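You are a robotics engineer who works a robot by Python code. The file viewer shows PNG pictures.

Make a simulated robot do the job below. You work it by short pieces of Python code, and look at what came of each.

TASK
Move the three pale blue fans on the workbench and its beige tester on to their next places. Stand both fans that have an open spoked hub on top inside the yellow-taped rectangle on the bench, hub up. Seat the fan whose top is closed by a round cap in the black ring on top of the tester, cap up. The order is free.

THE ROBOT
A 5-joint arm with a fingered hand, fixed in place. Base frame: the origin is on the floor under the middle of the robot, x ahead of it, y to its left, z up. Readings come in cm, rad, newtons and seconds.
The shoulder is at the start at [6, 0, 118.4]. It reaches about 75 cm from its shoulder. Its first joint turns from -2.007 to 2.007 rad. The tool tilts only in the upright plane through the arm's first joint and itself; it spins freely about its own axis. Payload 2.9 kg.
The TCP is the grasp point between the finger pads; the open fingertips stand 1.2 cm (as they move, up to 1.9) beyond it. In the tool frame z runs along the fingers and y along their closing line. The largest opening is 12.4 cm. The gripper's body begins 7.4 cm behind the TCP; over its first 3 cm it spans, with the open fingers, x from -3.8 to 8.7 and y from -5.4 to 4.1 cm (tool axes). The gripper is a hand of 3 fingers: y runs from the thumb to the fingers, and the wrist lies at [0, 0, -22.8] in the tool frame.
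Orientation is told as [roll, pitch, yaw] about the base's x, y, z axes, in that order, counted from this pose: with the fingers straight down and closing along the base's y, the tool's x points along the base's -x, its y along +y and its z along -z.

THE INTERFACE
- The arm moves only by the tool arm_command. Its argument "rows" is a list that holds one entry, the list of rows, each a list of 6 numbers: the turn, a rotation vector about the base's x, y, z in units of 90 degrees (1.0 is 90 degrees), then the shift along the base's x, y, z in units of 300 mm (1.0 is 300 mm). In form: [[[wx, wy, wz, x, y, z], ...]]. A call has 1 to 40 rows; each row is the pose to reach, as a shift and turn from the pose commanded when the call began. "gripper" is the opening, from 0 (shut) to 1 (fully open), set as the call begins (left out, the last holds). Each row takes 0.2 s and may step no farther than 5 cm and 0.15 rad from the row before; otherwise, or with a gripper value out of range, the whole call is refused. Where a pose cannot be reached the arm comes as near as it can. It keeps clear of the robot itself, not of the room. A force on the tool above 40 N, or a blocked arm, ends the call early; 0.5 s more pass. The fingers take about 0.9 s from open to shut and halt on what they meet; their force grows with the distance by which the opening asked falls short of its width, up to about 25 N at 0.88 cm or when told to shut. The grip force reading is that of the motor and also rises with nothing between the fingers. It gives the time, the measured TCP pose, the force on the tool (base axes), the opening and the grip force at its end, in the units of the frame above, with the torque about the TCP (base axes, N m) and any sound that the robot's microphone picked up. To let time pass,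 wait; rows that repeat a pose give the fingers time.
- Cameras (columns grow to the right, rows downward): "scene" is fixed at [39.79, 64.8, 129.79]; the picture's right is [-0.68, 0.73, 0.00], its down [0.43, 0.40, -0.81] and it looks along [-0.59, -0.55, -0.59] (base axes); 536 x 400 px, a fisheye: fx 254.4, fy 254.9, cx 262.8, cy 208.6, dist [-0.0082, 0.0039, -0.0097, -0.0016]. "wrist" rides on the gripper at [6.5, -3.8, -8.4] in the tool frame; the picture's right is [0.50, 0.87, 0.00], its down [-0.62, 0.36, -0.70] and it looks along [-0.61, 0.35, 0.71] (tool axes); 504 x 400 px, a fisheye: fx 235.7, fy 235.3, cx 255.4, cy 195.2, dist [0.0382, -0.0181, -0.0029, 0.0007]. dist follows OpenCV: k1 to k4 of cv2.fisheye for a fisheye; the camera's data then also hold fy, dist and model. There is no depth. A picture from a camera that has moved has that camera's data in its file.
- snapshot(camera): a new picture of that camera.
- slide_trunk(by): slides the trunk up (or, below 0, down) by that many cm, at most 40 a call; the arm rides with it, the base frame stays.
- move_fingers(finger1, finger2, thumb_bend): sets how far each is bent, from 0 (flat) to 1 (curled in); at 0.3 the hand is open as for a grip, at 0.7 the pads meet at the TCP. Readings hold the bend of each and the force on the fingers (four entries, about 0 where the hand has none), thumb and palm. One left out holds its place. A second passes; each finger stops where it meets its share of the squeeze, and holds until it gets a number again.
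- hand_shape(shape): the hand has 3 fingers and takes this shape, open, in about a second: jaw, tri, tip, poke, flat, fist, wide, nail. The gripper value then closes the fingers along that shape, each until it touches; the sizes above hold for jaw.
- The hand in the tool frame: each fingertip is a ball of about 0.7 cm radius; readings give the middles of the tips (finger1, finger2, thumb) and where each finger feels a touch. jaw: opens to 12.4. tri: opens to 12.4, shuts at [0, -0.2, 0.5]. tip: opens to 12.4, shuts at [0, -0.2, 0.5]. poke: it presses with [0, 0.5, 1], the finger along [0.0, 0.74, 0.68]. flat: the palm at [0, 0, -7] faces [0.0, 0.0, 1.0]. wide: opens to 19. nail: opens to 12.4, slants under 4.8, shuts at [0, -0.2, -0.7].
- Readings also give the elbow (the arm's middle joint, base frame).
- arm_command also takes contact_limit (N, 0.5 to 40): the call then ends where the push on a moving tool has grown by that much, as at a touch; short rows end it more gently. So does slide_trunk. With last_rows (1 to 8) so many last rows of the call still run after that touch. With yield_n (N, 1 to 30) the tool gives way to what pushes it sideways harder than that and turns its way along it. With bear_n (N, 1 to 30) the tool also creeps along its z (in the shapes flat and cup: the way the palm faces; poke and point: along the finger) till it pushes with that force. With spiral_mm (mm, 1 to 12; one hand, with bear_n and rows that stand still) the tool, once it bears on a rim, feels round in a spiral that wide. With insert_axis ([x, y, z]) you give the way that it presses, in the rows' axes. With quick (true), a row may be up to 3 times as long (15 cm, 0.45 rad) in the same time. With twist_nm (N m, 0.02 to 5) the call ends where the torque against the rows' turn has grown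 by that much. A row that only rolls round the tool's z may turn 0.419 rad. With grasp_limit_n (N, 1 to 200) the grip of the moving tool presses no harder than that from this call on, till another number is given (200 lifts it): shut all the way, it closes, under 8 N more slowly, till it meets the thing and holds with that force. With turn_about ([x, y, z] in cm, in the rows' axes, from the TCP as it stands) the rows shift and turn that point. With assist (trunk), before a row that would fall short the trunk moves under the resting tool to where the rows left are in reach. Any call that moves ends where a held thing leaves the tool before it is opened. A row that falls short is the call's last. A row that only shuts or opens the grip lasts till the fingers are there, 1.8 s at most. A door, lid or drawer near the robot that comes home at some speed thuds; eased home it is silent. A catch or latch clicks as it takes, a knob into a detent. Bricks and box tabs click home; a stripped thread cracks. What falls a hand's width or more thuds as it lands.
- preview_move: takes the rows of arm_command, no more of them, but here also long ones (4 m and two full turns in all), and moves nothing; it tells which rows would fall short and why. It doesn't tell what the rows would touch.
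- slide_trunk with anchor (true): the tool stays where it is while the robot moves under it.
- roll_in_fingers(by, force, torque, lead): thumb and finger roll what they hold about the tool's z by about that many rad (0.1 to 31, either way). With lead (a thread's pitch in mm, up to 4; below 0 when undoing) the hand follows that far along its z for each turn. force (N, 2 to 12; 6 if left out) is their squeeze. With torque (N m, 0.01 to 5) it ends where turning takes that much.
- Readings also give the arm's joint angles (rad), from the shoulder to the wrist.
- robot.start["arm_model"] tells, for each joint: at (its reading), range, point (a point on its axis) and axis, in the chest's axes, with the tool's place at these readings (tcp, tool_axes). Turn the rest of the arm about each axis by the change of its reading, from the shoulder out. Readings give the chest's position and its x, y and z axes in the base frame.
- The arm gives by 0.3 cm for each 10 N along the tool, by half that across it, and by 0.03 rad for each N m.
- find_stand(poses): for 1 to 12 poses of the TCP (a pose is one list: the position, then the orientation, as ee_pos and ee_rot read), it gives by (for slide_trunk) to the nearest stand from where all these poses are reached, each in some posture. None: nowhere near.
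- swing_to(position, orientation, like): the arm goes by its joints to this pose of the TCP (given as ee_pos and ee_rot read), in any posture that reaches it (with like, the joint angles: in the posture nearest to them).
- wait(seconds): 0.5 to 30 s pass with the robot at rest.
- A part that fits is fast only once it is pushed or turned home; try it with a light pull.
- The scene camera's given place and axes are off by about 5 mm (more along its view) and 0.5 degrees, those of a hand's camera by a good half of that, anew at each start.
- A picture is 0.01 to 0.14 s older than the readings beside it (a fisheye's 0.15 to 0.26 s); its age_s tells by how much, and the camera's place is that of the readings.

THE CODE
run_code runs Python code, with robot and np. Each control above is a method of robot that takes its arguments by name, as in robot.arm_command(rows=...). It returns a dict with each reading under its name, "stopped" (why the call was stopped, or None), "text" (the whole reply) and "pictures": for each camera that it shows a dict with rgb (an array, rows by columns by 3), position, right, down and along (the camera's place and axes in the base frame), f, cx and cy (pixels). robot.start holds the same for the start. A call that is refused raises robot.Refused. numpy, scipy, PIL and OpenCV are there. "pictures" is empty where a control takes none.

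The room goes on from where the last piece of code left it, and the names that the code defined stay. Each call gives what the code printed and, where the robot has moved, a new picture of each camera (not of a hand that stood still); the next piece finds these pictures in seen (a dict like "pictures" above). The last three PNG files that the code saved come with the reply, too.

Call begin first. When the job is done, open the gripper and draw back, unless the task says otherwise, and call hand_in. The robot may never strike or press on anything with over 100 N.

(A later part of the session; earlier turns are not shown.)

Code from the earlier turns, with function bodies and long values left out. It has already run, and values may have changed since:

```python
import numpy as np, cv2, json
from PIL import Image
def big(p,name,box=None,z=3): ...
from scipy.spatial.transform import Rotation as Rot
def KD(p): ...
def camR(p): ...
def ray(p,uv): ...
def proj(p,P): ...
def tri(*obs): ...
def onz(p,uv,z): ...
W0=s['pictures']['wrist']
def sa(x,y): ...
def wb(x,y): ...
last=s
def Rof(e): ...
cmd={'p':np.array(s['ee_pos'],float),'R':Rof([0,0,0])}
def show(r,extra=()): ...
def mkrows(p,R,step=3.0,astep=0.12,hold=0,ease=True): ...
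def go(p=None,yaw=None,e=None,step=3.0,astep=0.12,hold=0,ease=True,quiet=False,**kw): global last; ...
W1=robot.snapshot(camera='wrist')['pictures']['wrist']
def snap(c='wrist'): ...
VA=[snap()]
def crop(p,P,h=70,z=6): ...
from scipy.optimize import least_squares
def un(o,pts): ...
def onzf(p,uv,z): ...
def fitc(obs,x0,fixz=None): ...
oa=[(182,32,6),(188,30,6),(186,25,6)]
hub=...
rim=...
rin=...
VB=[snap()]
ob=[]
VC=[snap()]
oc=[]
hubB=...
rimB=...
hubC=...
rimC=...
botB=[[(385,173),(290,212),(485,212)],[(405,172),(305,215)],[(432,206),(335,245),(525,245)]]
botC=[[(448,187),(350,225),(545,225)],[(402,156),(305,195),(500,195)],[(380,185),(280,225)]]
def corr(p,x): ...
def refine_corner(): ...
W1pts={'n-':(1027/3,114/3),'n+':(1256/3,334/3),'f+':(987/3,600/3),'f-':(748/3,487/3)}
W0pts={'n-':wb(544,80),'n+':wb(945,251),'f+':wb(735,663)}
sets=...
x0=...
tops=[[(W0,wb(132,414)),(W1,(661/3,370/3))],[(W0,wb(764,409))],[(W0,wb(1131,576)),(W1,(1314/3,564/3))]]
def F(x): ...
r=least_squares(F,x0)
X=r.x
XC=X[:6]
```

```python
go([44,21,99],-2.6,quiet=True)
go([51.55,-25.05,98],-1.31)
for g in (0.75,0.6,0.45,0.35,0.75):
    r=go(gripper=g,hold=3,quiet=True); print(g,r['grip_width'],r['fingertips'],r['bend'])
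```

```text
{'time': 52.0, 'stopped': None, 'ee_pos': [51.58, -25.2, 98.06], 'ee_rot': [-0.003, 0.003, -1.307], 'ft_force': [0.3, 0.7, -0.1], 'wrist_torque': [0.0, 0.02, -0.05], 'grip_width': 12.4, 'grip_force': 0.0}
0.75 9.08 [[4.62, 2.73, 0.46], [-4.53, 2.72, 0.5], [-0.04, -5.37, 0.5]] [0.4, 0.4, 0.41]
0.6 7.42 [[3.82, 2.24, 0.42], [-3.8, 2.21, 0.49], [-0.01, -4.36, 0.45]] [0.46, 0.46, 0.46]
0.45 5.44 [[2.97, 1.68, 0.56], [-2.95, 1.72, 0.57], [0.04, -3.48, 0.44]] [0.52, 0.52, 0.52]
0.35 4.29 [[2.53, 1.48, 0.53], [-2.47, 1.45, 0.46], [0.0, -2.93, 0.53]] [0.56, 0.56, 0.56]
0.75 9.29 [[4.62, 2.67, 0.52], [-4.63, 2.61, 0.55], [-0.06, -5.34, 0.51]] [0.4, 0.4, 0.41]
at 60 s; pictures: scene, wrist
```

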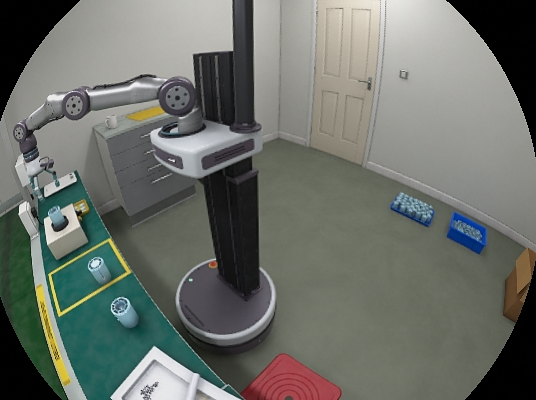

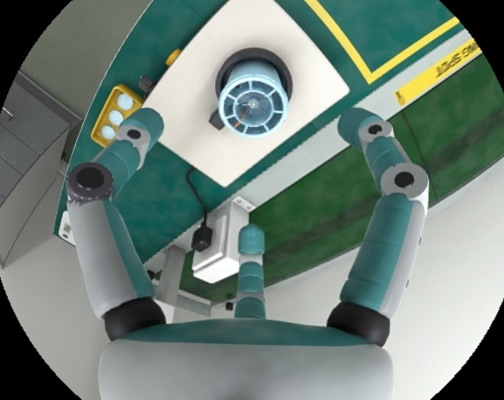

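```python
def trim(p,n=2):
    # small corrections so that the measured TCP is at p
    for i in range(n):
        e=np.array(p)-np.array(last['ee_pos'])
        if np.linalg.norm(e)<0.07: break
        go(cmd['p']+e,hold=1,quiet=True)
    show(last)
go([51.55,-25.05,92.5])
go([51.55,-25.05,88.0],step=1,contact_limit=4)
trim([51.55,-25.05,88.0])
```

```text
{'time': 60.9, 'stopped': None, 'ee_pos': [51.52, -25.21, 92.43], 'ee_rot': [-0.003, 0.005, -1.307], 'ft_force': [0.1, 0.9, 0.6], 'wrist_torque': [0.0, 0.01, 0.0], 'grip_width': 9.3, 'grip_force': 0.0}
{'time': 63.6, 'stopped': None, 'ee_pos': [51.51, -25.0, 88.11], 'ee_rot': [-0.003, 0.003, -1.307], 'ft_force': [0.1, 0.0, -0.3], 'wrist_torque': [-0.01, 0.01, 0.04], 'grip_width': 9.3, 'grip_force': 0.0}
{'time': 65.1, 'stopped': None, 'ee_pos': [51.61, -24.77, 87.96], 'ee_rot': [-0.003, 0.003, -1.307], 'ft_force': [-0.5, -0.5, -0.8], 'wrist_torque': [-0.02, 0.02, -0.01], 'grip_width': 9.3, 'grip_force': 0.0}
at 65 s; pictures: scene, wrist
```

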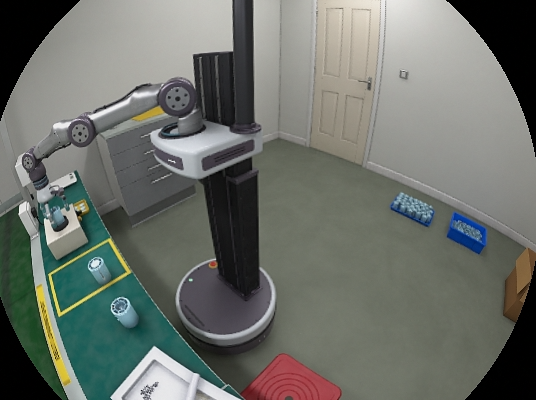

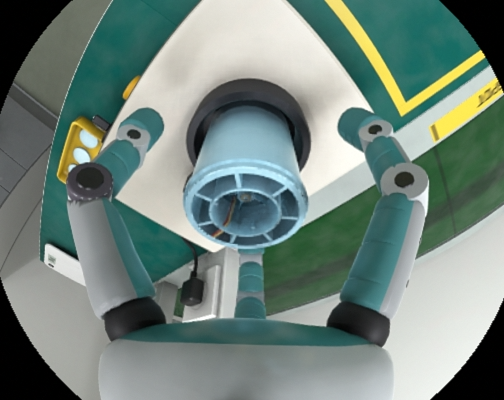

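```python
go([51.55,-25.05,88.0],hold=1)
go(gripper=0.55,hold=2)
r=go(gripper=0.0,hold=8,grasp_limit_n=7); print(r['text'])
```

```text
{'time': 65.8, 'stopped': None, 'ee_pos': [51.61, -25.21, 88.12], 'ee_rot': [-0.003, 0.005, -1.307], 'ft_force': [-0.7, -0.7, -0.1], 'wrist_torque': [0.01, 0.02, -0.03], 'grip_width': 9.3, 'grip_force': 0.0}
{'time': 67.2, 'stopped': None, 'ee_pos': [51.6, -25.2, 88.11], 'ee_rot': [-0.003, 0.005, -1.307], 'ft_force': [0.0, -0.2, 0.3], 'wrist_torque': [0.0, -0.02, -0.02], 'grip_width': 6.65, 'grip_force': 0.0}
{'time': 69.8, 'stopped': None, 'ee_pos': [51.61, -25.2, 88.1], 'ee_rot': [-0.003, 0.005, -1.307], 'ft_force': [-1.7, 0.1, -0.4], 'wrist_torque': [0.03, 0.01, -0.04], 'grip_width': 4.54, 'grip_force': 6.8}
time: 69.8
ee_pos: [51.61, -25.2, 88.1]
ee_rot: [-0.003, 0.005, -1.307]
ft_force: [-1.7, 0.1, -0.4]
mean force: [-0.1, -0.05, 0.16]
wrist_torque: [0.03, 0.01, -0.04]
grip_width: 4.54
grip_force: 6.8
shape: jaw
bend: [0.55, 0.55, 0.55]
finger forces: [6.7, 6.2, 0.0, 0.0, 6.3, 0.0]
fingertips: [[2.71, 1.4, 0.56], [-2.63, 1.48, 0.49], [-0.03, -2.92, 0.5]]
touch: [[2.33, 1.33, 0.45], [-2.21, 1.4, 0.43], [-0.01, -2.49, 0.5]]
joint angles: [0.506, 1.578, 0.0, 0.283, 0.0, 1.286, -0.77]
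elbow: [31.51, -14.26, 114.43]
joints allow a turn about the tool's z of: [3.665, -2.094]
trunk travel left (down, up): [-71.9, 27.1]
chest position: [0.11, -0.01, 117.74]
chest axes: [[1.0, 0.0, -0.0012], [0.0, 1.0, 0.0], [0.0012, 0.0, 1.0]]
at 70 s; pictures: scene, wrist
```

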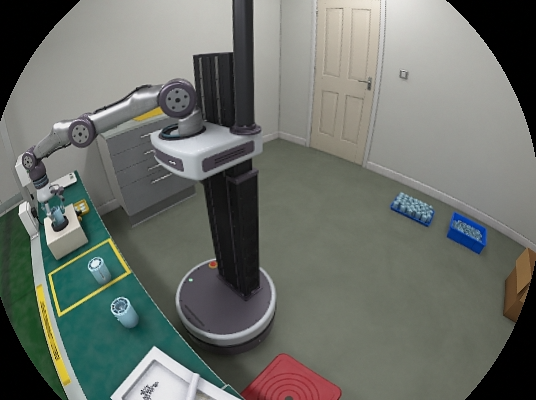

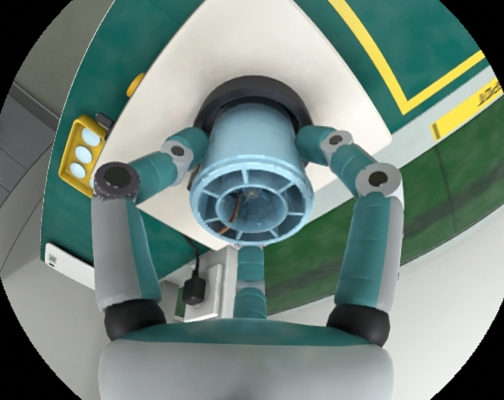

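```python
GA=snap()
r=go([51.55,-25.05,91.5],step=0.7,contact_limit=5,hold=2)
if not r['stopped']:
    r=go([51.55,-25.05,96],step=1.5,hold=3)
print(r['text'])
```

```text
{'time': 73.0, 'stopped': None, 'ee_pos': [51.51, -25.23, 91.62], 'ee_rot': [-0.003, 0.003, -1.307], 'ft_force': [0.1, -0.5, 0.0], 'wrist_torque': [0.05, -0.01, 0.01], 'grip_width': 4.61, 'grip_force': 7.1}
{'time': 75.1, 'stopped': None, 'ee_pos': [51.34, -25.18, 96.09], 'ee_rot': [-0.003, 0.003, -1.307], 'ft_force': [0.1, -0.3, -0.4], 'wrist_torque': [0.01, 0.01, 0.01], 'grip_width': 4.62, 'grip_force': 6.6}
time: 75.1
ee_pos: [51.34, -25.18, 96.09]
ee_rot: [-0.003, 0.003, -1.307]
ft_force: [0.1, -0.3, -0.4]
mean force: [-0.14, -0.03, -0.35]
wrist_torque: [0.01, 0.01, 0.01]
grip_width: 4.62
grip_force: 6.6
shape: jaw
bend: [0.55, 0.55, 0.55]
finger forces: [7.0, 6.3, 0.0, 0.0, 6.2, 0.1]
fingertips: [[2.59, 1.44, 0.59], [-2.63, 1.48, 0.49], [-0.03, -2.92, 0.5]]
touch: [[2.28, 1.32, 0.49], [-2.21, 1.43, 0.46], [0.05, -2.45, 0.44]]
joint angles: [0.506, 1.319, 0.0, 0.524, 0.0, 1.302, -0.77]
elbow: [31.86, -14.26, 122.2]
joints allow a turn about the tool's z of: [3.665, -2.094]
trunk travel left (down, up): [-71.9, 27.1]
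chest position: [0.11, -0.01, 117.74]
chest axes: [[1.0, 0.0, -0.0012], [0.0, 1.0, 0.0], [0.0012, 0.0, 1.0]]
at 75 s; pictures: scene, wrist
```

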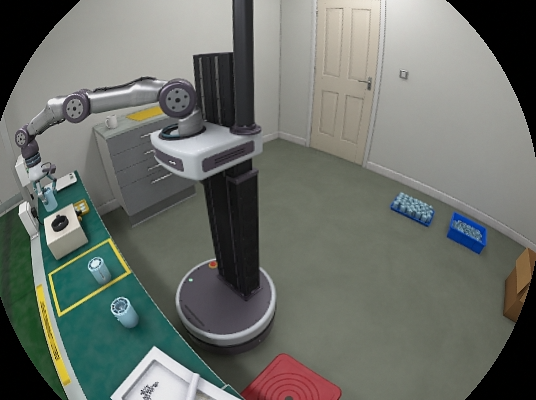

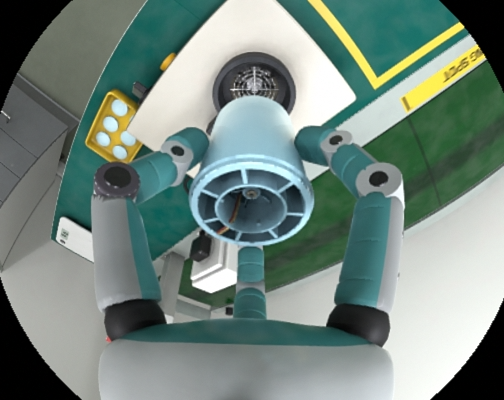

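```python
go([55.5,-4.3,96],step=2.5)
r=robot.slide_trunk(by=-12,anchor=True); last=r; print(r['text'])
go([55.5,-4.3,83.5],step=2)
```

```text
{'time': 79.1, 'stopped': None, 'ee_pos': [55.37, -4.42, 96.09], 'ee_rot': [-0.003, 0.001, -1.307], 'ft_force': [0.7, -0.3, -1.1], 'wrist_torque': [-0.02, -0.02, 0.01], 'grip_width': 4.62, 'grip_force': 7.2}
time: 81.6
ee_pos: [55.41, -4.42, 96.09]
ee_rot: [-0.003, 0.001, -1.307]
ft_force: [1.4, 0.2, -1.0]
wrist_torque: [0.0, 0.03, -0.01]
grip_width: 4.59
grip_force: 7.3
shape: jaw
bend: [0.55, 0.55, 0.55]
finger forces: [7.0, 6.0, 0.1, 0.0, 5.7, 0.1]
fingertips: [[2.59, 1.44, 0.59], [-2.63, 1.48, 0.49], [-0.03, -2.92, 0.5]]
touch: [[2.27, 1.33, 0.56], [-2.19, 1.4, 0.47], [0.03, -2.54, 0.46]]
joint angles: [0.091, 1.018, 0.0, 0.679, 0.0, 1.447, -0.354]
elbow: [32.57, -2.29, 118.24]
trunk travel left (down, up): [-59.9, 39.1]
chest position: [0.15, 0.0, 105.99]
chest axes: [[1.0, 0.0, -0.0013], [0.0, 1.0, -0.0009], [0.0013, 0.0009, 1.0]]
{'time': 84.3, 'stopped': None, 'ee_pos': [55.38, -4.44, 83.57], 'ee_rot': [-0.003, 0.001, -1.307], 'ft_force': [0.5, 0.1, -1.4], 'wrist_torque': [0.0, 0.01, -0.01], 'grip_width': 4.59, 'grip_force': 7.2}
at 84 s; pictures: scene, wrist
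```

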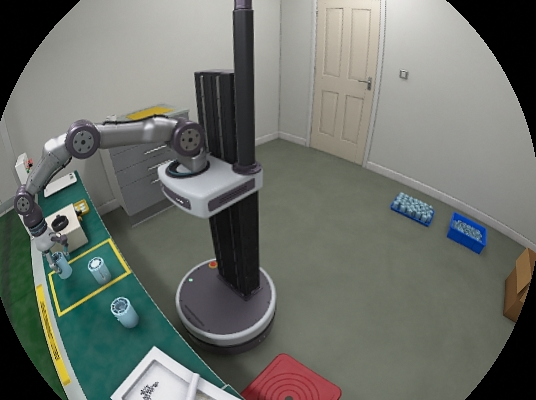

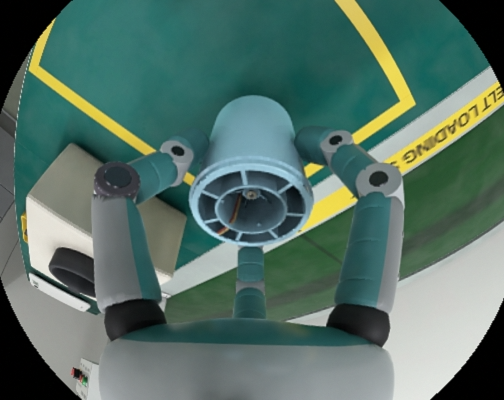

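```python
go([55.5,-4.3,80.8],step=1.0,contact_limit=3)
if not last['stopped']:
    r=go([55.5,-4.3,79.2],step=0.1,ease=False,contact_limit=2.5)
r=robot.wait(seconds=0.6); print(r['text'])
```

```text
{'time': 86.1, 'stopped': None, 'ee_pos': [55.32, -4.53, 80.9], 'ee_rot': [-0.003, 0.001, -1.307], 'ft_force': [0.3, 0.2, -0.8], 'wrist_torque': [-0.02, -0.04, 0.0], 'grip_width': 4.56, 'grip_force': 7.0}
time: 89.9
ee_pos: [55.55, -4.51, 79.48]
ee_rot: [-0.003, 0.001, -1.307]
ft_force: [-0.6, -0.2, 0.5]
wrist_torque: [0.02, 0.01, 0.01]
grip_width: 4.61
grip_force: 7.1
shape: jaw
bend: [0.55, 0.55, 0.55]
finger forces: [6.8, 6.2, 0.1, 0.1, 5.7, 0.0]
fingertips: [[2.59, 1.44, 0.59], [-2.63, 1.48, 0.49], [-0.03, -2.92, 0.5]]
touch: [[2.22, 1.25, 0.51], [-2.18, 1.44, 0.44], [0.01, -2.54, 0.53]]
joint angles: [0.091, 1.246, 0.0, 0.909, 0.0, 0.99, -0.354]
elbow: [34.84, -2.65, 111.87]
joints allow a turn about the tool's z of: [3.316, -2.618]
trunk travel left (down, up): [-60.0, 39.0]
chest position: [0.15, 0.0, 105.99]
chest axes: [[1.0, 0.0, -0.0013], [0.0, 1.0, -0.001], [0.0013, 0.001, 1.0]]
stopped in row 16: the force on the tool changed by as much as was asked; the commanded pose now lies on the row's line, as far along as the tool got
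{'time': 89.9, 'stopped': "stopped in row 16: the force on the tool changed by as much as was asked; the commanded pose now lies on the row's line, as far along as the tool got", 'ee_pos': [55.55, -4.51, 79.48], 'ee_rot': [-0.003, 0.001, -1.307], 'ft_force': [-0.6, -0.2, 0.5], 'wrist_torque': [0.02, 0.01, 0.01], 'grip_width': 4.61, 'grip_force': 7.1}
time: 90.5
ee_pos: [55.55, -4.51, 79.48]
ee_rot: [-0.003, 0.001, -1.307]
ft_force: [-0.8, 0.4, 0.0]
mean force: [-0.01, 0.13, 0.06]
wrist_torque: [0.03, 0.01, 0.0]
grip_width: 4.61
grip_force: 6.7
shape: jaw
bend: [0.55, 0.55, 0.55]
finger forces: [6.7, 6.2, 0.0, 0.0, 5.5, 0.0]
fingertips: [[2.59, 1.44, 0.59], [-2.63, 1.48, 0.49], [-0.03, -2.92, 0.5]]
touch: [[2.35, 1.27, 0.55], [-2.22, 1.46, 0.54], [-0.03, -2.55, 0.48]]
joint angles: [0.091, 1.246, 0.0, 0.909, 0.0, 0.988, -0.354]
elbow: [34.84, -2.65, 111.87]
trunk travel left (down, up): [-60.0, 39.0]
chest position: [0.15, 0.0, 105.99]
chest axes: [[1.0, 0.0, -0.0013], [0.0, 1.0, -0.0009], [0.0013, 0.0009, 1.0]]
at 90 s; pictures: scene, wrist
```

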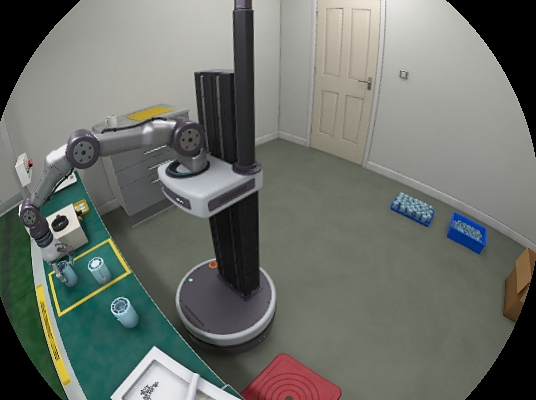

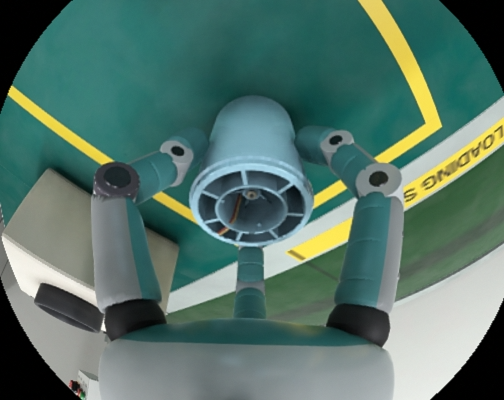

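```python
go(gripper=0.5,hold=3)
go(gripper=0.7,hold=3)
go([55.5,-4.4,88],step=2)
PA=snap()
go([55.5,-4.4,95],quiet=True)
go([51.55,-25.05,95],-0.21); VR=[snap()]
go(yaw=-1.75,quiet=True); VR.append(snap())
go(yaw=-3.3,quiet=True); VR.append(snap())
orr=[]
for i,p in enumerate(VR):
    im,o=crop(p,[51.55,-25.05,85]); print(o); orr.append(o); Image.fromarray(im).save('abc'[i]+'.png')
```

```text
{'time': 92.0, 'stopped': None, 'ee_pos': [55.55, -4.52, 79.49], 'ee_rot': [-0.003, 0.001, -1.307], 'ft_force': [0.4, -0.1, 0.2], 'wrist_torque': [0.03, 0.01, 0.01], 'grip_width': 6.21, 'grip_force': 0.1}
{'time': 93.4, 'stopped': None, 'ee_pos': [55.55, -4.52, 79.48], 'ee_rot': [-0.003, 0.001, -1.307], 'ft_force': [-0.4, 0.2, -0.3], 'wrist_torque': [0.03, 0.03, -0.01], 'grip_width': 8.39, 'grip_force': 0.1}
{'time': 95.3, 'stopped': None, 'ee_pos': [55.38, -4.24, 88.14], 'ee_rot': [-0.003, 0.001, -1.307], 'ft_force': [0.0, -0.3, -0.8], 'wrist_torque': [0.02, 0.01, 0.0], 'grip_width': 8.4, 'grip_force': 0.1}
{'time': 100.3, 'stopped': None, 'ee_pos': [51.72, -22.75, 95.06], 'ee_rot': [-0.001, 0.0, -0.326], 'ft_force': [0.5, -0.6, -0.1], 'wrist_torque': [0.0, 0.0, -0.01], 'grip_width': 8.4, 'grip_force': 0.1}
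(159, 26, 6)
(179, 57, 6)
(212, 39, 6)
at 111 s; pictures: scene, wrist, a.png, b.png, c.png
```

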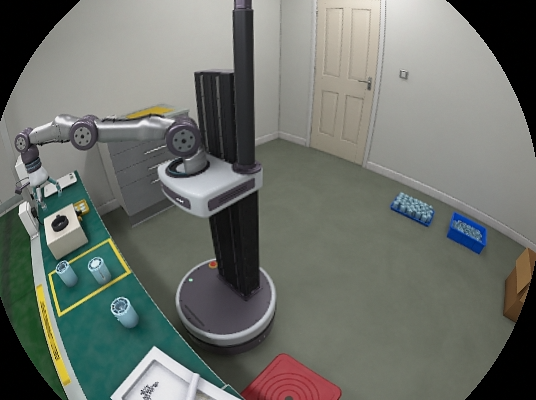

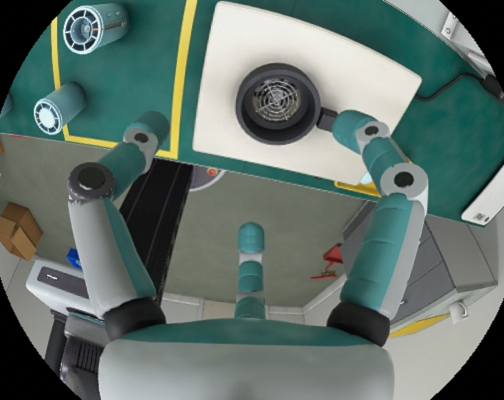

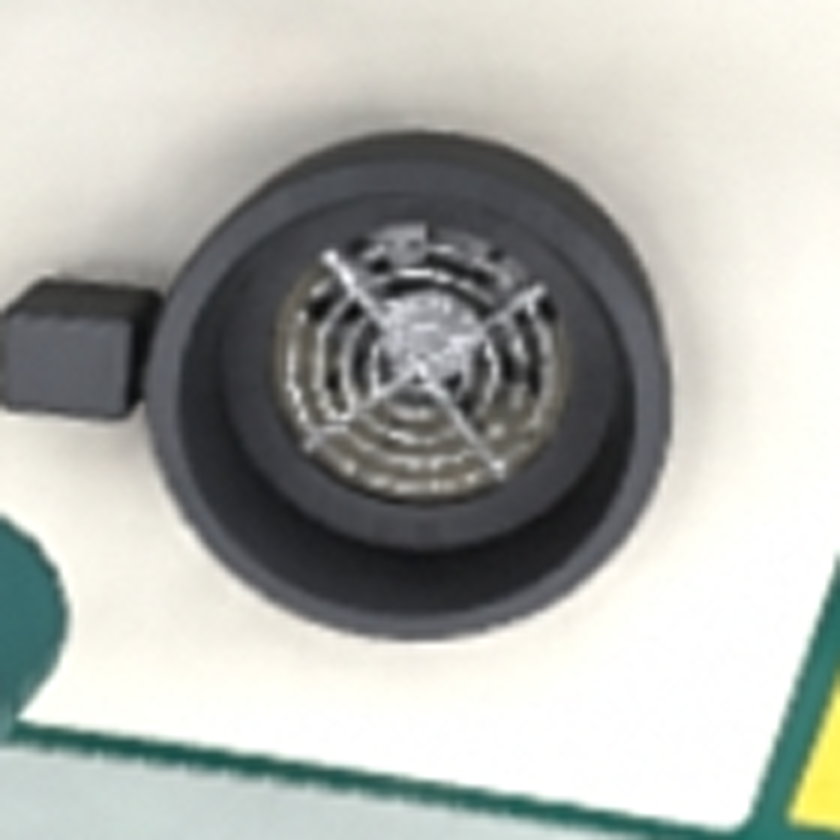

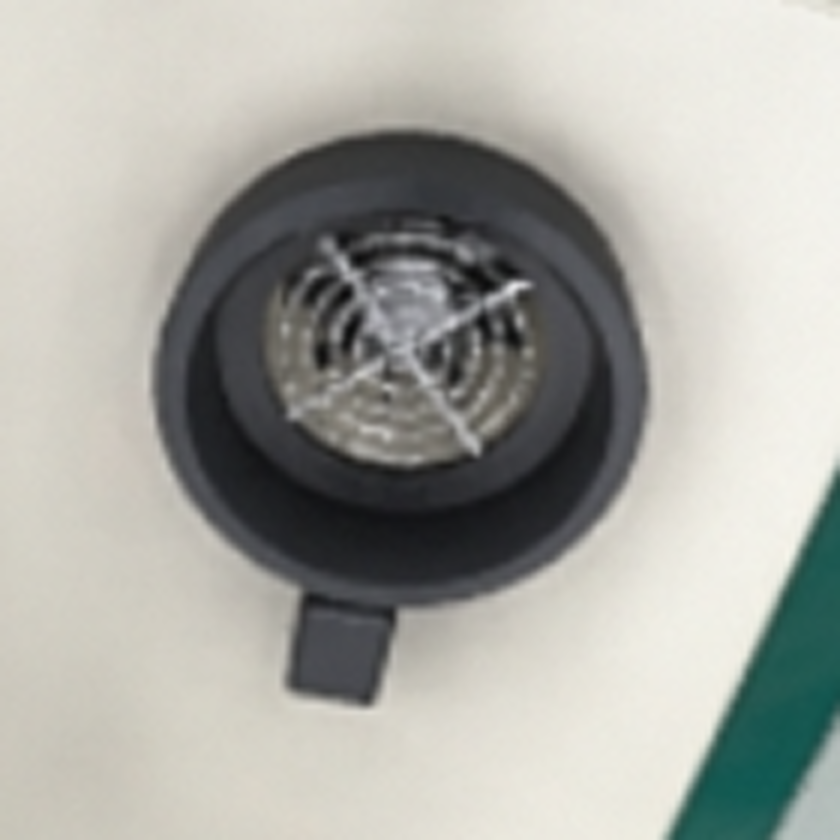

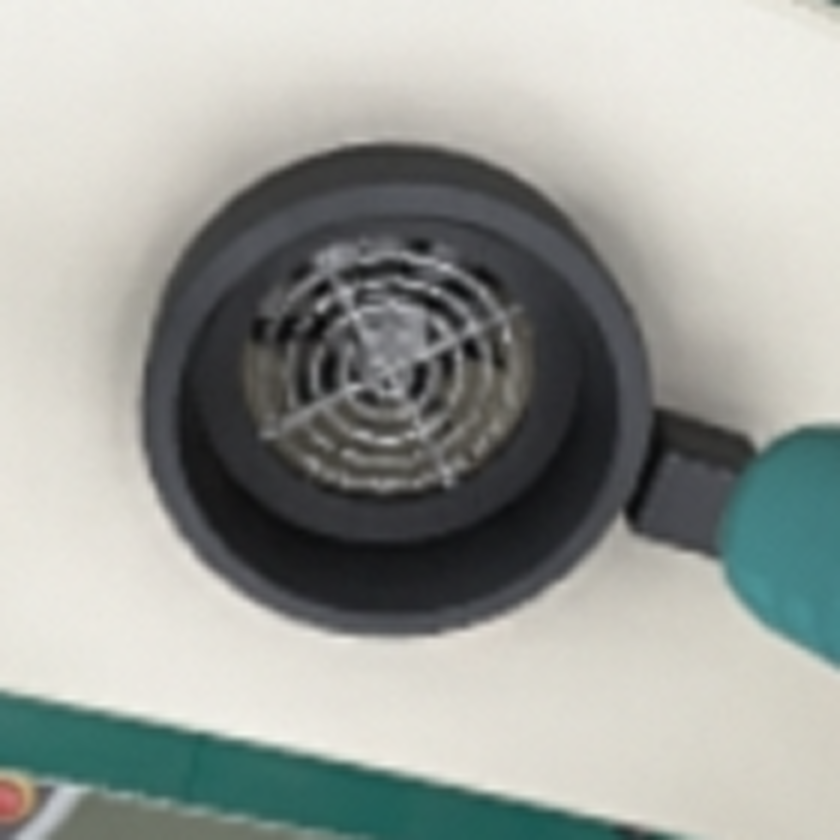

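```python
print(last['text']); print(cmd['p'])
rin2=[[(410,192),(637,410),(410,611),(180,400)],[(405,207),(612,405),(400,582),(187,385)],[(400,216),(618,425),(398,611),(178,410)]]
print(fitc([(corr(VR[i],XC),un(orr[i],rin2[i])) for i in range(3)],[51,-25,85,3]))
fl=[[(415,549),(220,360),(617,370)],[(400,513),(215,340),(590,350)],[(390,543),(197,365),(583,375)]]
print(fitc([(corr(VR[i],XC),un(orr[i],fl[i])) for i in range(3)],[51,-25,85,3]))
print(tri(*[(corr(VR[i],XC),un(orr[i],[u])[0]) for i,u in enumerate([(421,366),(403,347),(389,371)])]))
print(robot.preview_move(rows=[[[0,0,0,0,-2.3/30,0]]])['text'])
```

```text
time: 110.1
ee_pos: [51.67, -22.79, 95.15]
ee_rot: [0.0, -0.005, 2.866]
ft_force: [-0.2, -0.8, 0.5]
wrist_torque: [-0.03, 0.03, -0.01]
grip_width: 8.4
grip_force: 0.0
shape: jaw
bend: [0.42, 0.42, 0.43]
finger forces: [0.0, 0.0, 0.0, 0.1, 0.0, 0.1]
fingertips: [[4.24, 2.47, 0.5], [-4.31, 2.52, 0.55], [0.06, -5.02, 0.53]]
joint angles: [0.463, 1.189, 0.0, 0.353, 0.0, 1.604, 1.384]
elbow: [31.83, -12.52, 114.01]
joints allow a turn about the tool's z of: [1.571, -4.363]
trunk travel left (down, up): [-60.0, 39.0]
chest position: [0.2, -0.11, 105.99]
chest axes: [[1.0, 0.0, -0.0011], [0.0, 1.0, -0.0002], [0.0011, 0.0002, 1.0]]
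[ 51.55 -25.05  95.  ]
(array([ 51.45, -25.01,  84.96,   3.1 ]), 0.038)
(array([ 51.45, -25.04,  83.14,   2.92]), 0.054)
(array([ 51.44, -25.  ,  82.89]), [0.07, 0.04, 0.03])
would fall short: row 1 (row 1: the arm is stretched; short by 2.1 cm and 0.0 rad; the last pose is in reach with the trunk moved by 5.0 cm; with assist the robot looks for a place from which the rows are in reach)
fingertips at the last pose, as now bent (base frame): [[55.2, -28.6, 94.5], [46.9, -26.3, 94.6], [53.1, -20.2, 94.5]]
at 111 s; pictures: scene, wrist
```

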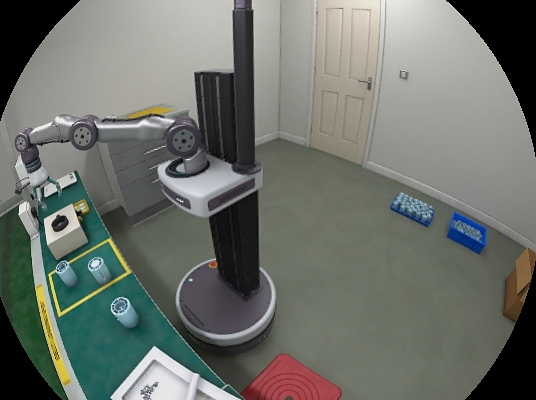

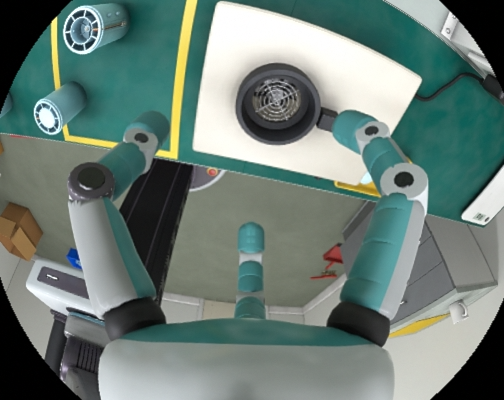

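```python
def sync():
    cmd['p']=np.array(last['ee_pos'],float); cmd['R']=Rof([0,0,last['ee_rot'][2]])
_go=go
def go(*a,**k):
    r=_go(*a,**k)
    if np.linalg.norm(np.array(r['ee_pos'])-cmd['p'])>0.6 or 'short' in r['text']:
        print('OFF',cmd['p'],r['text']); sync(); raise RuntimeError('off target')
    return r
last=robot.slide_trunk(by=9); show(last,('chest position',)); sync()
go([47,-8,100],-1.8)
go([44.5,2.68,92],-0.21)
go([44.5,2.68,85],step=2,hold=2)
p=snap()
def overlay(p,circles,name,z=3):
    q=corr(p,XC); im=cv2.resize(p['rgb'],None,fx=z,fy=z,interpolation=cv2.INTER_CUBIC).copy()
    for c in circles:
        t=np.linspace(0,2*np.pi,48,endpoint=False)
        for u in proj(q,np.c_[c[0]+c[3]*np.cos(t),c[1]+c[3]*np.sin(t),c[2]+0*t]):
            cv2.circle(im,tuple(int(round(v)) for v in (u+.5)*z-.5),1,(255,0,0),-1)
    Image.fromarray(im[0:300*z,100*z:400*z]).save(name)
overlay(p,[[44.49,2.68,81.3,2.68],[44.49,2.68,81.45,1.5]],'a.png')
```

```text
{'time': 112.2, 'stopped': None, 'ee_pos': [51.79, -22.79, 103.96], 'ee_rot': [0.0, -0.003, 2.867], 'ft_force': [-0.3, -0.3, 1.0], 'wrist_torque': [-0.02, 0.01, 0.02], 'grip_width': 8.4, 'grip_force': 0.0, 'chest position': [0.2, -0.06, 114.91]}
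{'time': 116.7, 'stopped': None, 'ee_pos': [46.92, -7.95, 100.06], 'ee_rot': [0.0, -0.003, -1.8], 'ft_force': [-0.9, -0.1, 0.0], 'wrist_torque': [0.0, 0.0, -0.01], 'grip_width': 8.4, 'grip_force': 0.0}
{'time': 121.1, 'stopped': None, 'ee_pos': [44.34, 2.75, 92.22], 'ee_rot': [-0.002, 0.005, -0.211], 'ft_force': [-0.6, 0.4, 0.0], 'wrist_torque': [0.01, 0.02, -0.02], 'grip_width': 8.4, 'grip_force': 0.1}
{'time': 123.1, 'stopped': None, 'ee_pos': [44.28, 2.74, 84.98], 'ee_rot': [-0.002, 0.005, -0.211], 'ft_force': [-0.4, -0.3, -0.1], 'wrist_torque': [0.01, -0.01, 0.01], 'grip_width': 8.4, 'grip_force': 0.1}
at 124 s; pictures: scene, wrist, a.png
```

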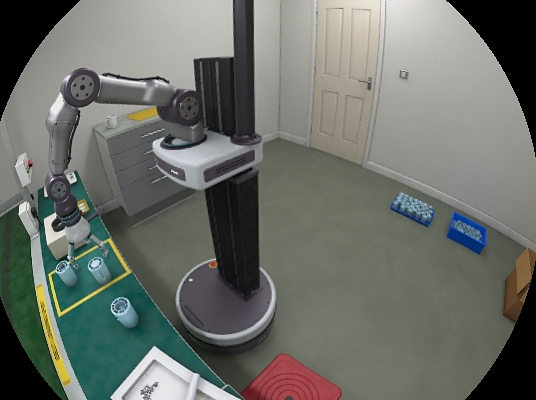

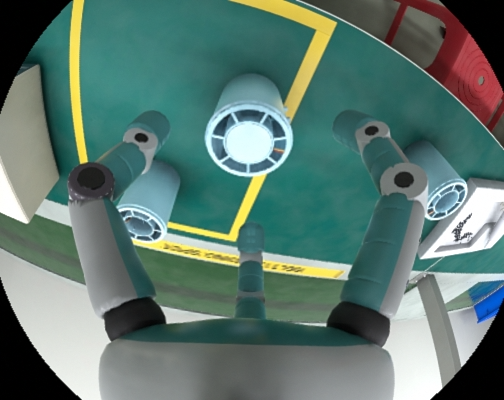

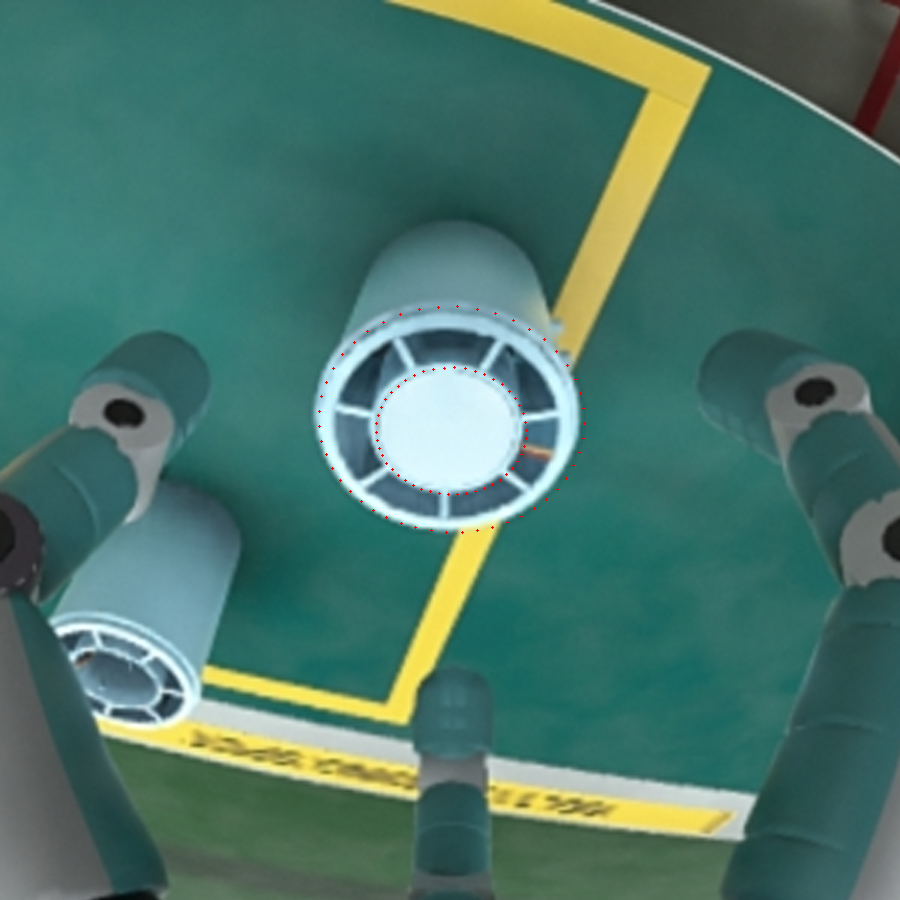

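```python
go([44.6,2.58,79.6],step=1,contact_limit=4)
go(gripper=0.55,hold=2)
r=go(gripper=0.0,hold=8,grasp_limit_n=7); print(r['text'])
zB=r['ee_pos'][2]
GB=snap()
```

```text
{'time': 126.5, 'stopped': None, 'ee_pos': [44.5, 2.45, 79.58], 'ee_rot': [-0.002, 0.005, -0.211], 'ft_force': [0.4, 0.5, -0.8], 'wrist_torque': [0.01, -0.01, 0.02], 'grip_width': 8.4, 'grip_force': 0.1}
{'time': 128.0, 'stopped': None, 'ee_pos': [44.5, 2.46, 79.59], 'ee_rot': [-0.002, 0.005, -0.211], 'ft_force': [0.7, -0.8, -0.5], 'wrist_torque': [-0.02, 0.0, -0.02], 'grip_width': 6.79, 'grip_force': 0.0}
{'time': 131.0, 'stopped': None, 'ee_pos': [44.5, 2.46, 79.57], 'ee_rot': [-0.002, 0.005, -0.211], 'ft_force': [0.3, -0.6, -0.7], 'wrist_torque': [0.0, 0.01, 0.02], 'grip_width': 4.76, 'grip_force': 6.3}
time: 131.0
ee_pos: [44.5, 2.46, 79.57]
ee_rot: [-0.002, 0.005, -0.211]
ft_force: [0.3, -0.6, -0.7]
mean force: [-0.03, 0.05, -0.01]
wrist_torque: [0.0, 0.01, 0.02]
grip_width: 4.76
grip_force: 6.3
shape: jaw
bend: [0.55, 0.55, 0.55]
finger forces: [6.0, 6.0, 0.1, 0.0, 6.3, 0.1]
fingertips: [[2.62, 1.53, 0.5], [-2.55, 1.51, 0.55], [-0.02, -2.98, 0.47]]
touch: [[2.16, 1.19, 0.5], [-2.4, 1.25, 0.51], [-0.01, -2.48, 0.43]]
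joint angles: [-0.066, 1.183, 0.0, 1.646, 0.0, 0.316, -1.293]
elbow: [34.26, 1.9, 122.89]
joints allow a turn about the tool's z of: [4.189, -1.571]
trunk travel left (down, up): [-69.0, 30.0]
chest position: [0.21, 0.18, 114.96]
chest axes: [[1.0, 0.0, -0.0011], [0.0, 1.0, -0.0012], [0.0011, 0.0012, 1.0]]
at 132 s; pictures: scene, wrist
```

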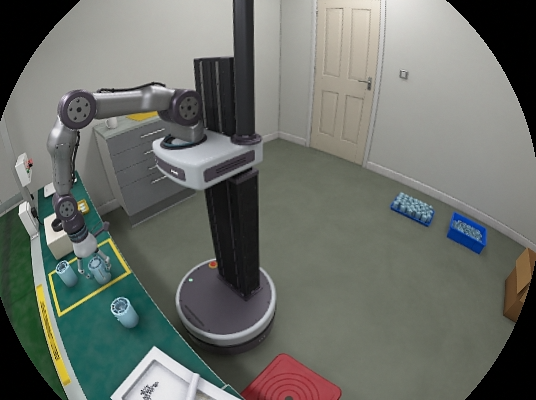

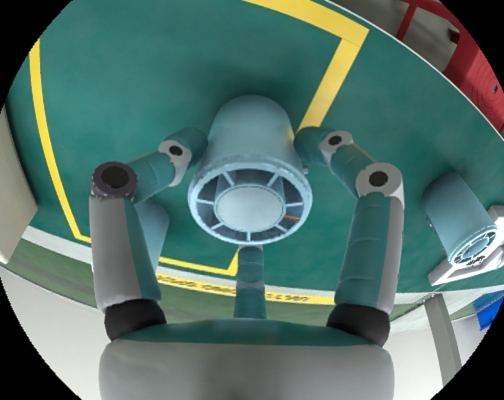

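```python
go([44.6,2.58,82],step=0.8)
go([44.6,2.58,96],step=2.5,hold=3,quiet=True); print(last['text'])
print(robot.preview_move(rows=[mkrows([51.55,-25.0,95],cmd['R'])])['text'])
go([51.55,-25.0,95],step=2.5)
go([51.55,-25.0,91.3],step=1,contact_limit=3,hold=2)
p=snap()
e=np.array(last['ee_pos'])
overlay(p,[[51.48,-25.02,85.0,3.1],[e[0],e[1],e[2]+1.6,2.68],[e[0],e[1],e[2]+1.8,1.5],[e[0],e[1],e[2]-4.45,2.6]],'a.png')
```

```text
{'time': 133.2, 'stopped': None, 'ee_pos': [44.43, 2.65, 82.11], 'ee_rot': [-0.002, 0.005, -0.211], 'ft_force': [0.7, 0.8, 0.2], 'wrist_torque': [0.0, -0.03, 0.0], 'grip_width': 4.76, 'grip_force': 7.0}
time: 136.1
ee_pos: [44.44, 2.66, 96.11]
ee_rot: [-0.002, 0.005, -0.211]
ft_force: [-0.1, -0.4, -0.5]
mean force: [-0.14, -0.08, -0.33]
wrist_torque: [-0.02, -0.03, 0.0]
grip_width: 4.77
grip_force: 6.4
shape: jaw
bend: [0.55, 0.55, 0.55]
finger forces: [5.7, 6.1, 0.1, 0.0, 6.2, 0.1]
fingertips: [[2.62, 1.53, 0.5], [-2.64, 1.44, 0.43], [-0.02, -2.98, 0.47]]
touch: [[2.18, 1.21, 0.48], [-2.3, 1.18, 0.4], [-0.01, -2.43, 0.45]]
joint angles: [-0.066, 0.73, 0.0, 1.751, 0.0, 0.667, -1.293]
elbow: [27.71, 1.19, 134.65]
joints allow a turn about the tool's z of: [4.189, -1.571]
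trunk travel left (down, up): [-69.0, 30.0]
chest position: [0.18, 0.18, 114.96]
chest axes: [[1.0, 0.0, -0.0009], [0.0, 1.0, -0.0012], [0.0009, 0.0012, 1.0]]
every row is in reach
fingertips at the last pose, as now bent (base frame): [[49.2, -22.9, 94.6], [54.3, -24.0, 94.7], [50.8, -27.9, 94.6]]
{'time': 140.9, 'stopped': None, 'ee_pos': [51.51, -24.85, 95.14], 'ee_rot': [-0.001, 0.005, -0.211], 'ft_force': [-0.4, 0.6, -0.1], 'wrist_torque': [0.01, 0.0, -0.03], 'grip_width': 4.69, 'grip_force': 7.2}
{'time': 143.5, 'stopped': None, 'ee_pos': [51.57, -24.85, 91.36], 'ee_rot': [-0.001, 0.005, -0.211], 'ft_force': [0.0, 0.8, 0.2], 'wrist_torque': [0.01, 0.0, 0.02], 'grip_width': 4.71, 'grip_force': 6.5}
at 144 s; pictures: scene, wrist, a.png
```

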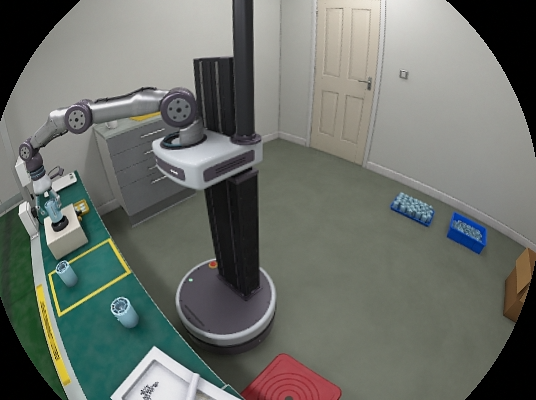

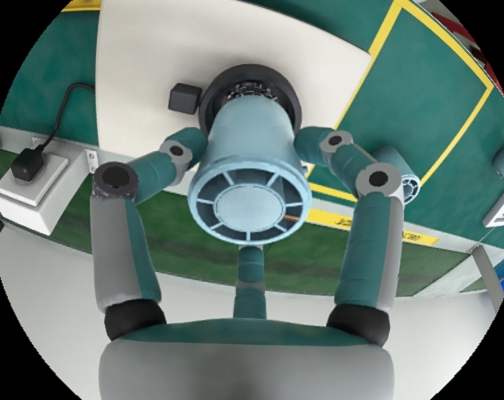

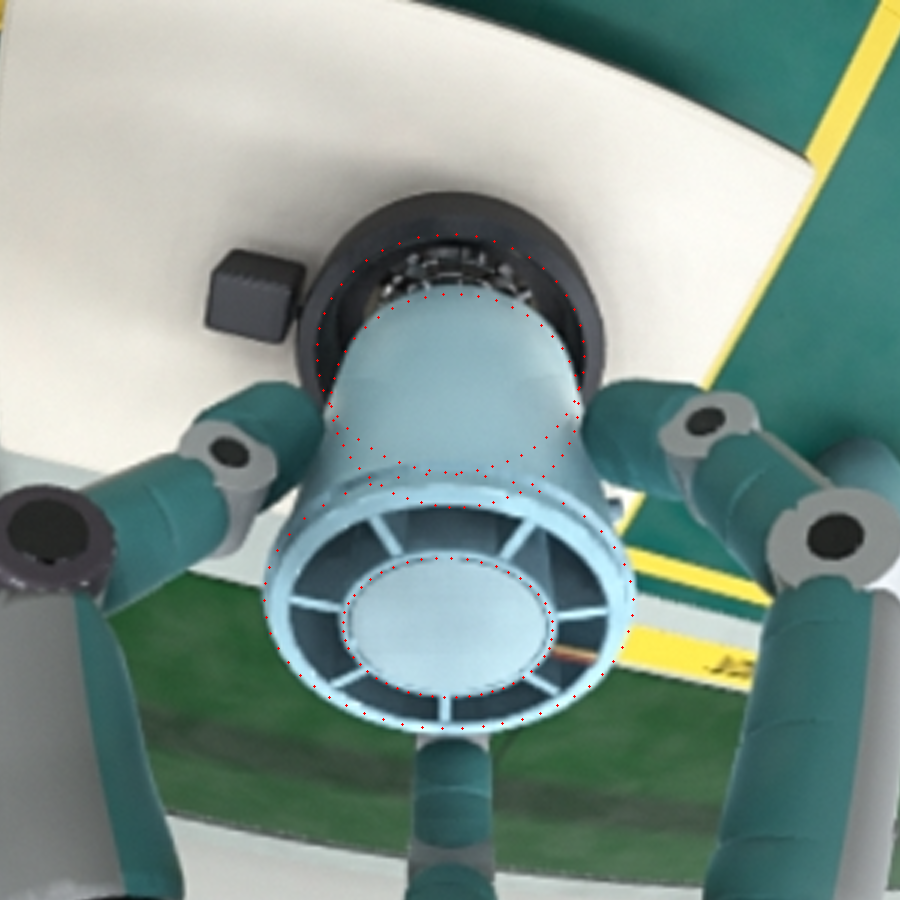

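```python
print(robot.preview_move(rows=[mkrows([51.5,-25.12,87.6],cmd['R'])])['text'])
go([51.5,-25.12,89.2],step=0.25,ease=False,contact_limit=2.5)
if not last['stopped']:
    go([51.5,-25.12,87.6],step=0.1,ease=False,contact_limit=2.5)
r=robot.wait(seconds=0.6); print(r['text'])
```

```text
every row is in reach
fingertips at the last pose, as now bent (base frame): [[49.2, -23.0, 87.2], [54.2, -24.1, 87.2], [50.8, -28.0, 87.2]]
{'time': 146.3, 'stopped': None, 'ee_pos': [51.48, -25.15, 89.21], 'ee_rot': [-0.001, 0.005, -0.211], 'ft_force': [0.2, -0.3, -1.4], 'wrist_torque': [-0.01, -0.03, 0.02], 'grip_width': 4.72, 'grip_force': 6.7}
time: 150.0
ee_pos: [51.35, -25.02, 88.14]
ee_rot: [-0.001, 0.005, -0.211]
ft_force: [1.3, -0.2, 0.6]
wrist_torque: [-0.01, -0.02, 0.01]
grip_width: 4.73
grip_force: 6.9
shape: jaw
bend: [0.55, 0.55, 0.55]
finger forces: [5.1, 5.6, 0.0, 0.0, 6.8, 0.0]
fingertips: [[2.62, 1.53, 0.5], [-2.66, 1.52, 0.47], [-0.02, -2.98, 0.47]]
touch: [[2.43, 1.25, 0.52], [-2.31, 1.16, 0.49], [0.0, -2.46, 0.48]]
joint angles: [0.506, 1.412, 0.0, 0.543, 0.0, 1.189, -1.864]
elbow: [31.99, -14.47, 116.57]
joints allow a turn about the tool's z of: [4.887, -1.047]
trunk travel left (down, up): [-69.1, 29.9]
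chest position: [0.18, -0.06, 115.01]
chest axes: [[1.0, 0.0, -0.0011], [0.0, 1.0, 0.0], [0.0011, 0.0, 1.0]]
stopped in row 16: the force on the tool changed by as much as was asked; the commanded pose now lies on the row's line, as far along as the tool got
{'time': 150.0, 'stopped': "stopped in row 16: the force on the tool changed by as much as was asked; the commanded pose now lies on the row's line, as far along as the tool got", 'ee_pos': [51.35, -25.02, 88.14], 'ee_rot': [-0.001, 0.005, -0.211], 'ft_force': [1.3, -0.2, 0.6], 'wrist_torque': [-0.01, -0.02, 0.01], 'grip_width': 4.73, 'grip_force': 6.9}
time: 150.6
ee_pos: [51.35, -25.02, 88.14]
ee_rot: [-0.001, 0.005, -0.211]
ft_force: [0.3, -0.4, 0.6]
mean force: [0.04, -0.11, 0.49]
wrist_torque: [-0.01, 0.01, 0.03]
grip_width: 4.71
grip_force: 7.0
shape: jaw
bend: [0.55, 0.55, 0.55]
finger forces: [5.2, 5.8, 0.1, 0.0, 6.8, 0.0]
fingertips: [[2.62, 1.53, 0.5], [-2.66, 1.52, 0.47], [-0.02, -2.98, 0.47]]
touch: [[2.33, 1.18, 0.57], [-2.31, 1.17, 0.46], [0.07, -2.48, 0.53]]
joint angles: [0.506, 1.412, 0.0, 0.543, 0.0, 1.189, -1.864]
elbow: [31.99, -14.47, 116.57]
trunk travel left (down, up): [-69.1, 29.9]
chest position: [0.18, -0.06, 115.01]
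chest axes: [[1.0, 0.0, -0.0011], [0.0, 1.0, -0.0001], [0.0011, 0.0001, 1.0]]
at 151 s; pictures: scene, wrist
```

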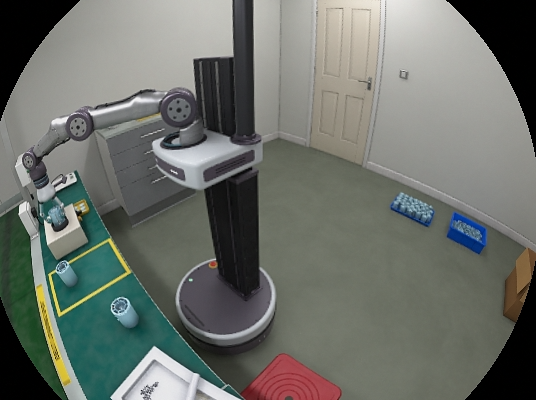

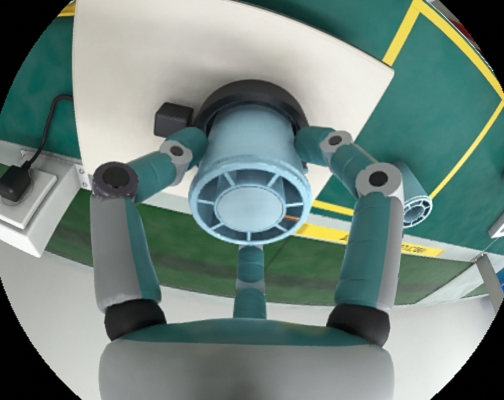

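```python
go(gripper=0.5,hold=3)
go(gripper=0.7,hold=3)
go([51.4,-25.02,96],step=2)
p=snap(); overlay(p,[[51.48,-25.02,85.0,3.1],[51.48,-25.02,89.7,2.68],[51.48,-25.02,89.9,1.5]],'a.png')
go([43.8,21.4,96],-0.18,step=3.5)
go([43.8,21.4,85],step=2.5,hold=2)
p=snap(); overlay(p,[[43.7,21.44,81.15,2.68],[43.7,21.44,81.3,1.48]],'b.png')
```

```text
{'time': 152.1, 'stopped': None, 'ee_pos': [51.35, -25.02, 88.12], 'ee_rot': [-0.001, 0.005, -0.211], 'ft_force': [0.8, 0.2, -0.3], 'wrist_torque': [0.02, -0.02, 0.01], 'grip_width': 6.2, 'grip_force': 0.2}
{'time': 153.5, 'stopped': None, 'ee_pos': [51.35, -25.02, 88.12], 'ee_rot': [-0.001, 0.005, -0.211], 'ft_force': [0.0, 0.4, -0.4], 'wrist_torque': [0.01, 0.03, 0.03], 'grip_width': 8.48, 'grip_force': 0.0}
{'time': 155.0, 'stopped': None, 'ee_pos': [51.36, -25.13, 96.0], 'ee_rot': [-0.001, 0.003, -0.211], 'ft_force': [0.0, -0.2, 0.8], 'wrist_torque': [0.01, -0.02, 0.02], 'grip_width': 8.48, 'grip_force': 0.0}
{'time': 160.7, 'stopped': None, 'ee_pos': [43.77, 21.46, 95.79], 'ee_rot': [-0.002, -0.002, -0.179], 'ft_force': [0.1, 0.7, -0.3], 'wrist_torque': [-0.02, -0.02, 0.03], 'grip_width': 8.48, 'grip_force': 0.1}
{'time': 162.8, 'stopped': None, 'ee_pos': [43.75, 21.33, 84.92], 'ee_rot': [-0.002, 0.0, -0.179], 'ft_force': [0.4, -0.4, -0.4], 'wrist_torque': [0.01, 0.0, 0.01], 'grip_width': 8.48, 'grip_force': 0.0}
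at 163 s; pictures: scene, wrist, a.png, b.png
```

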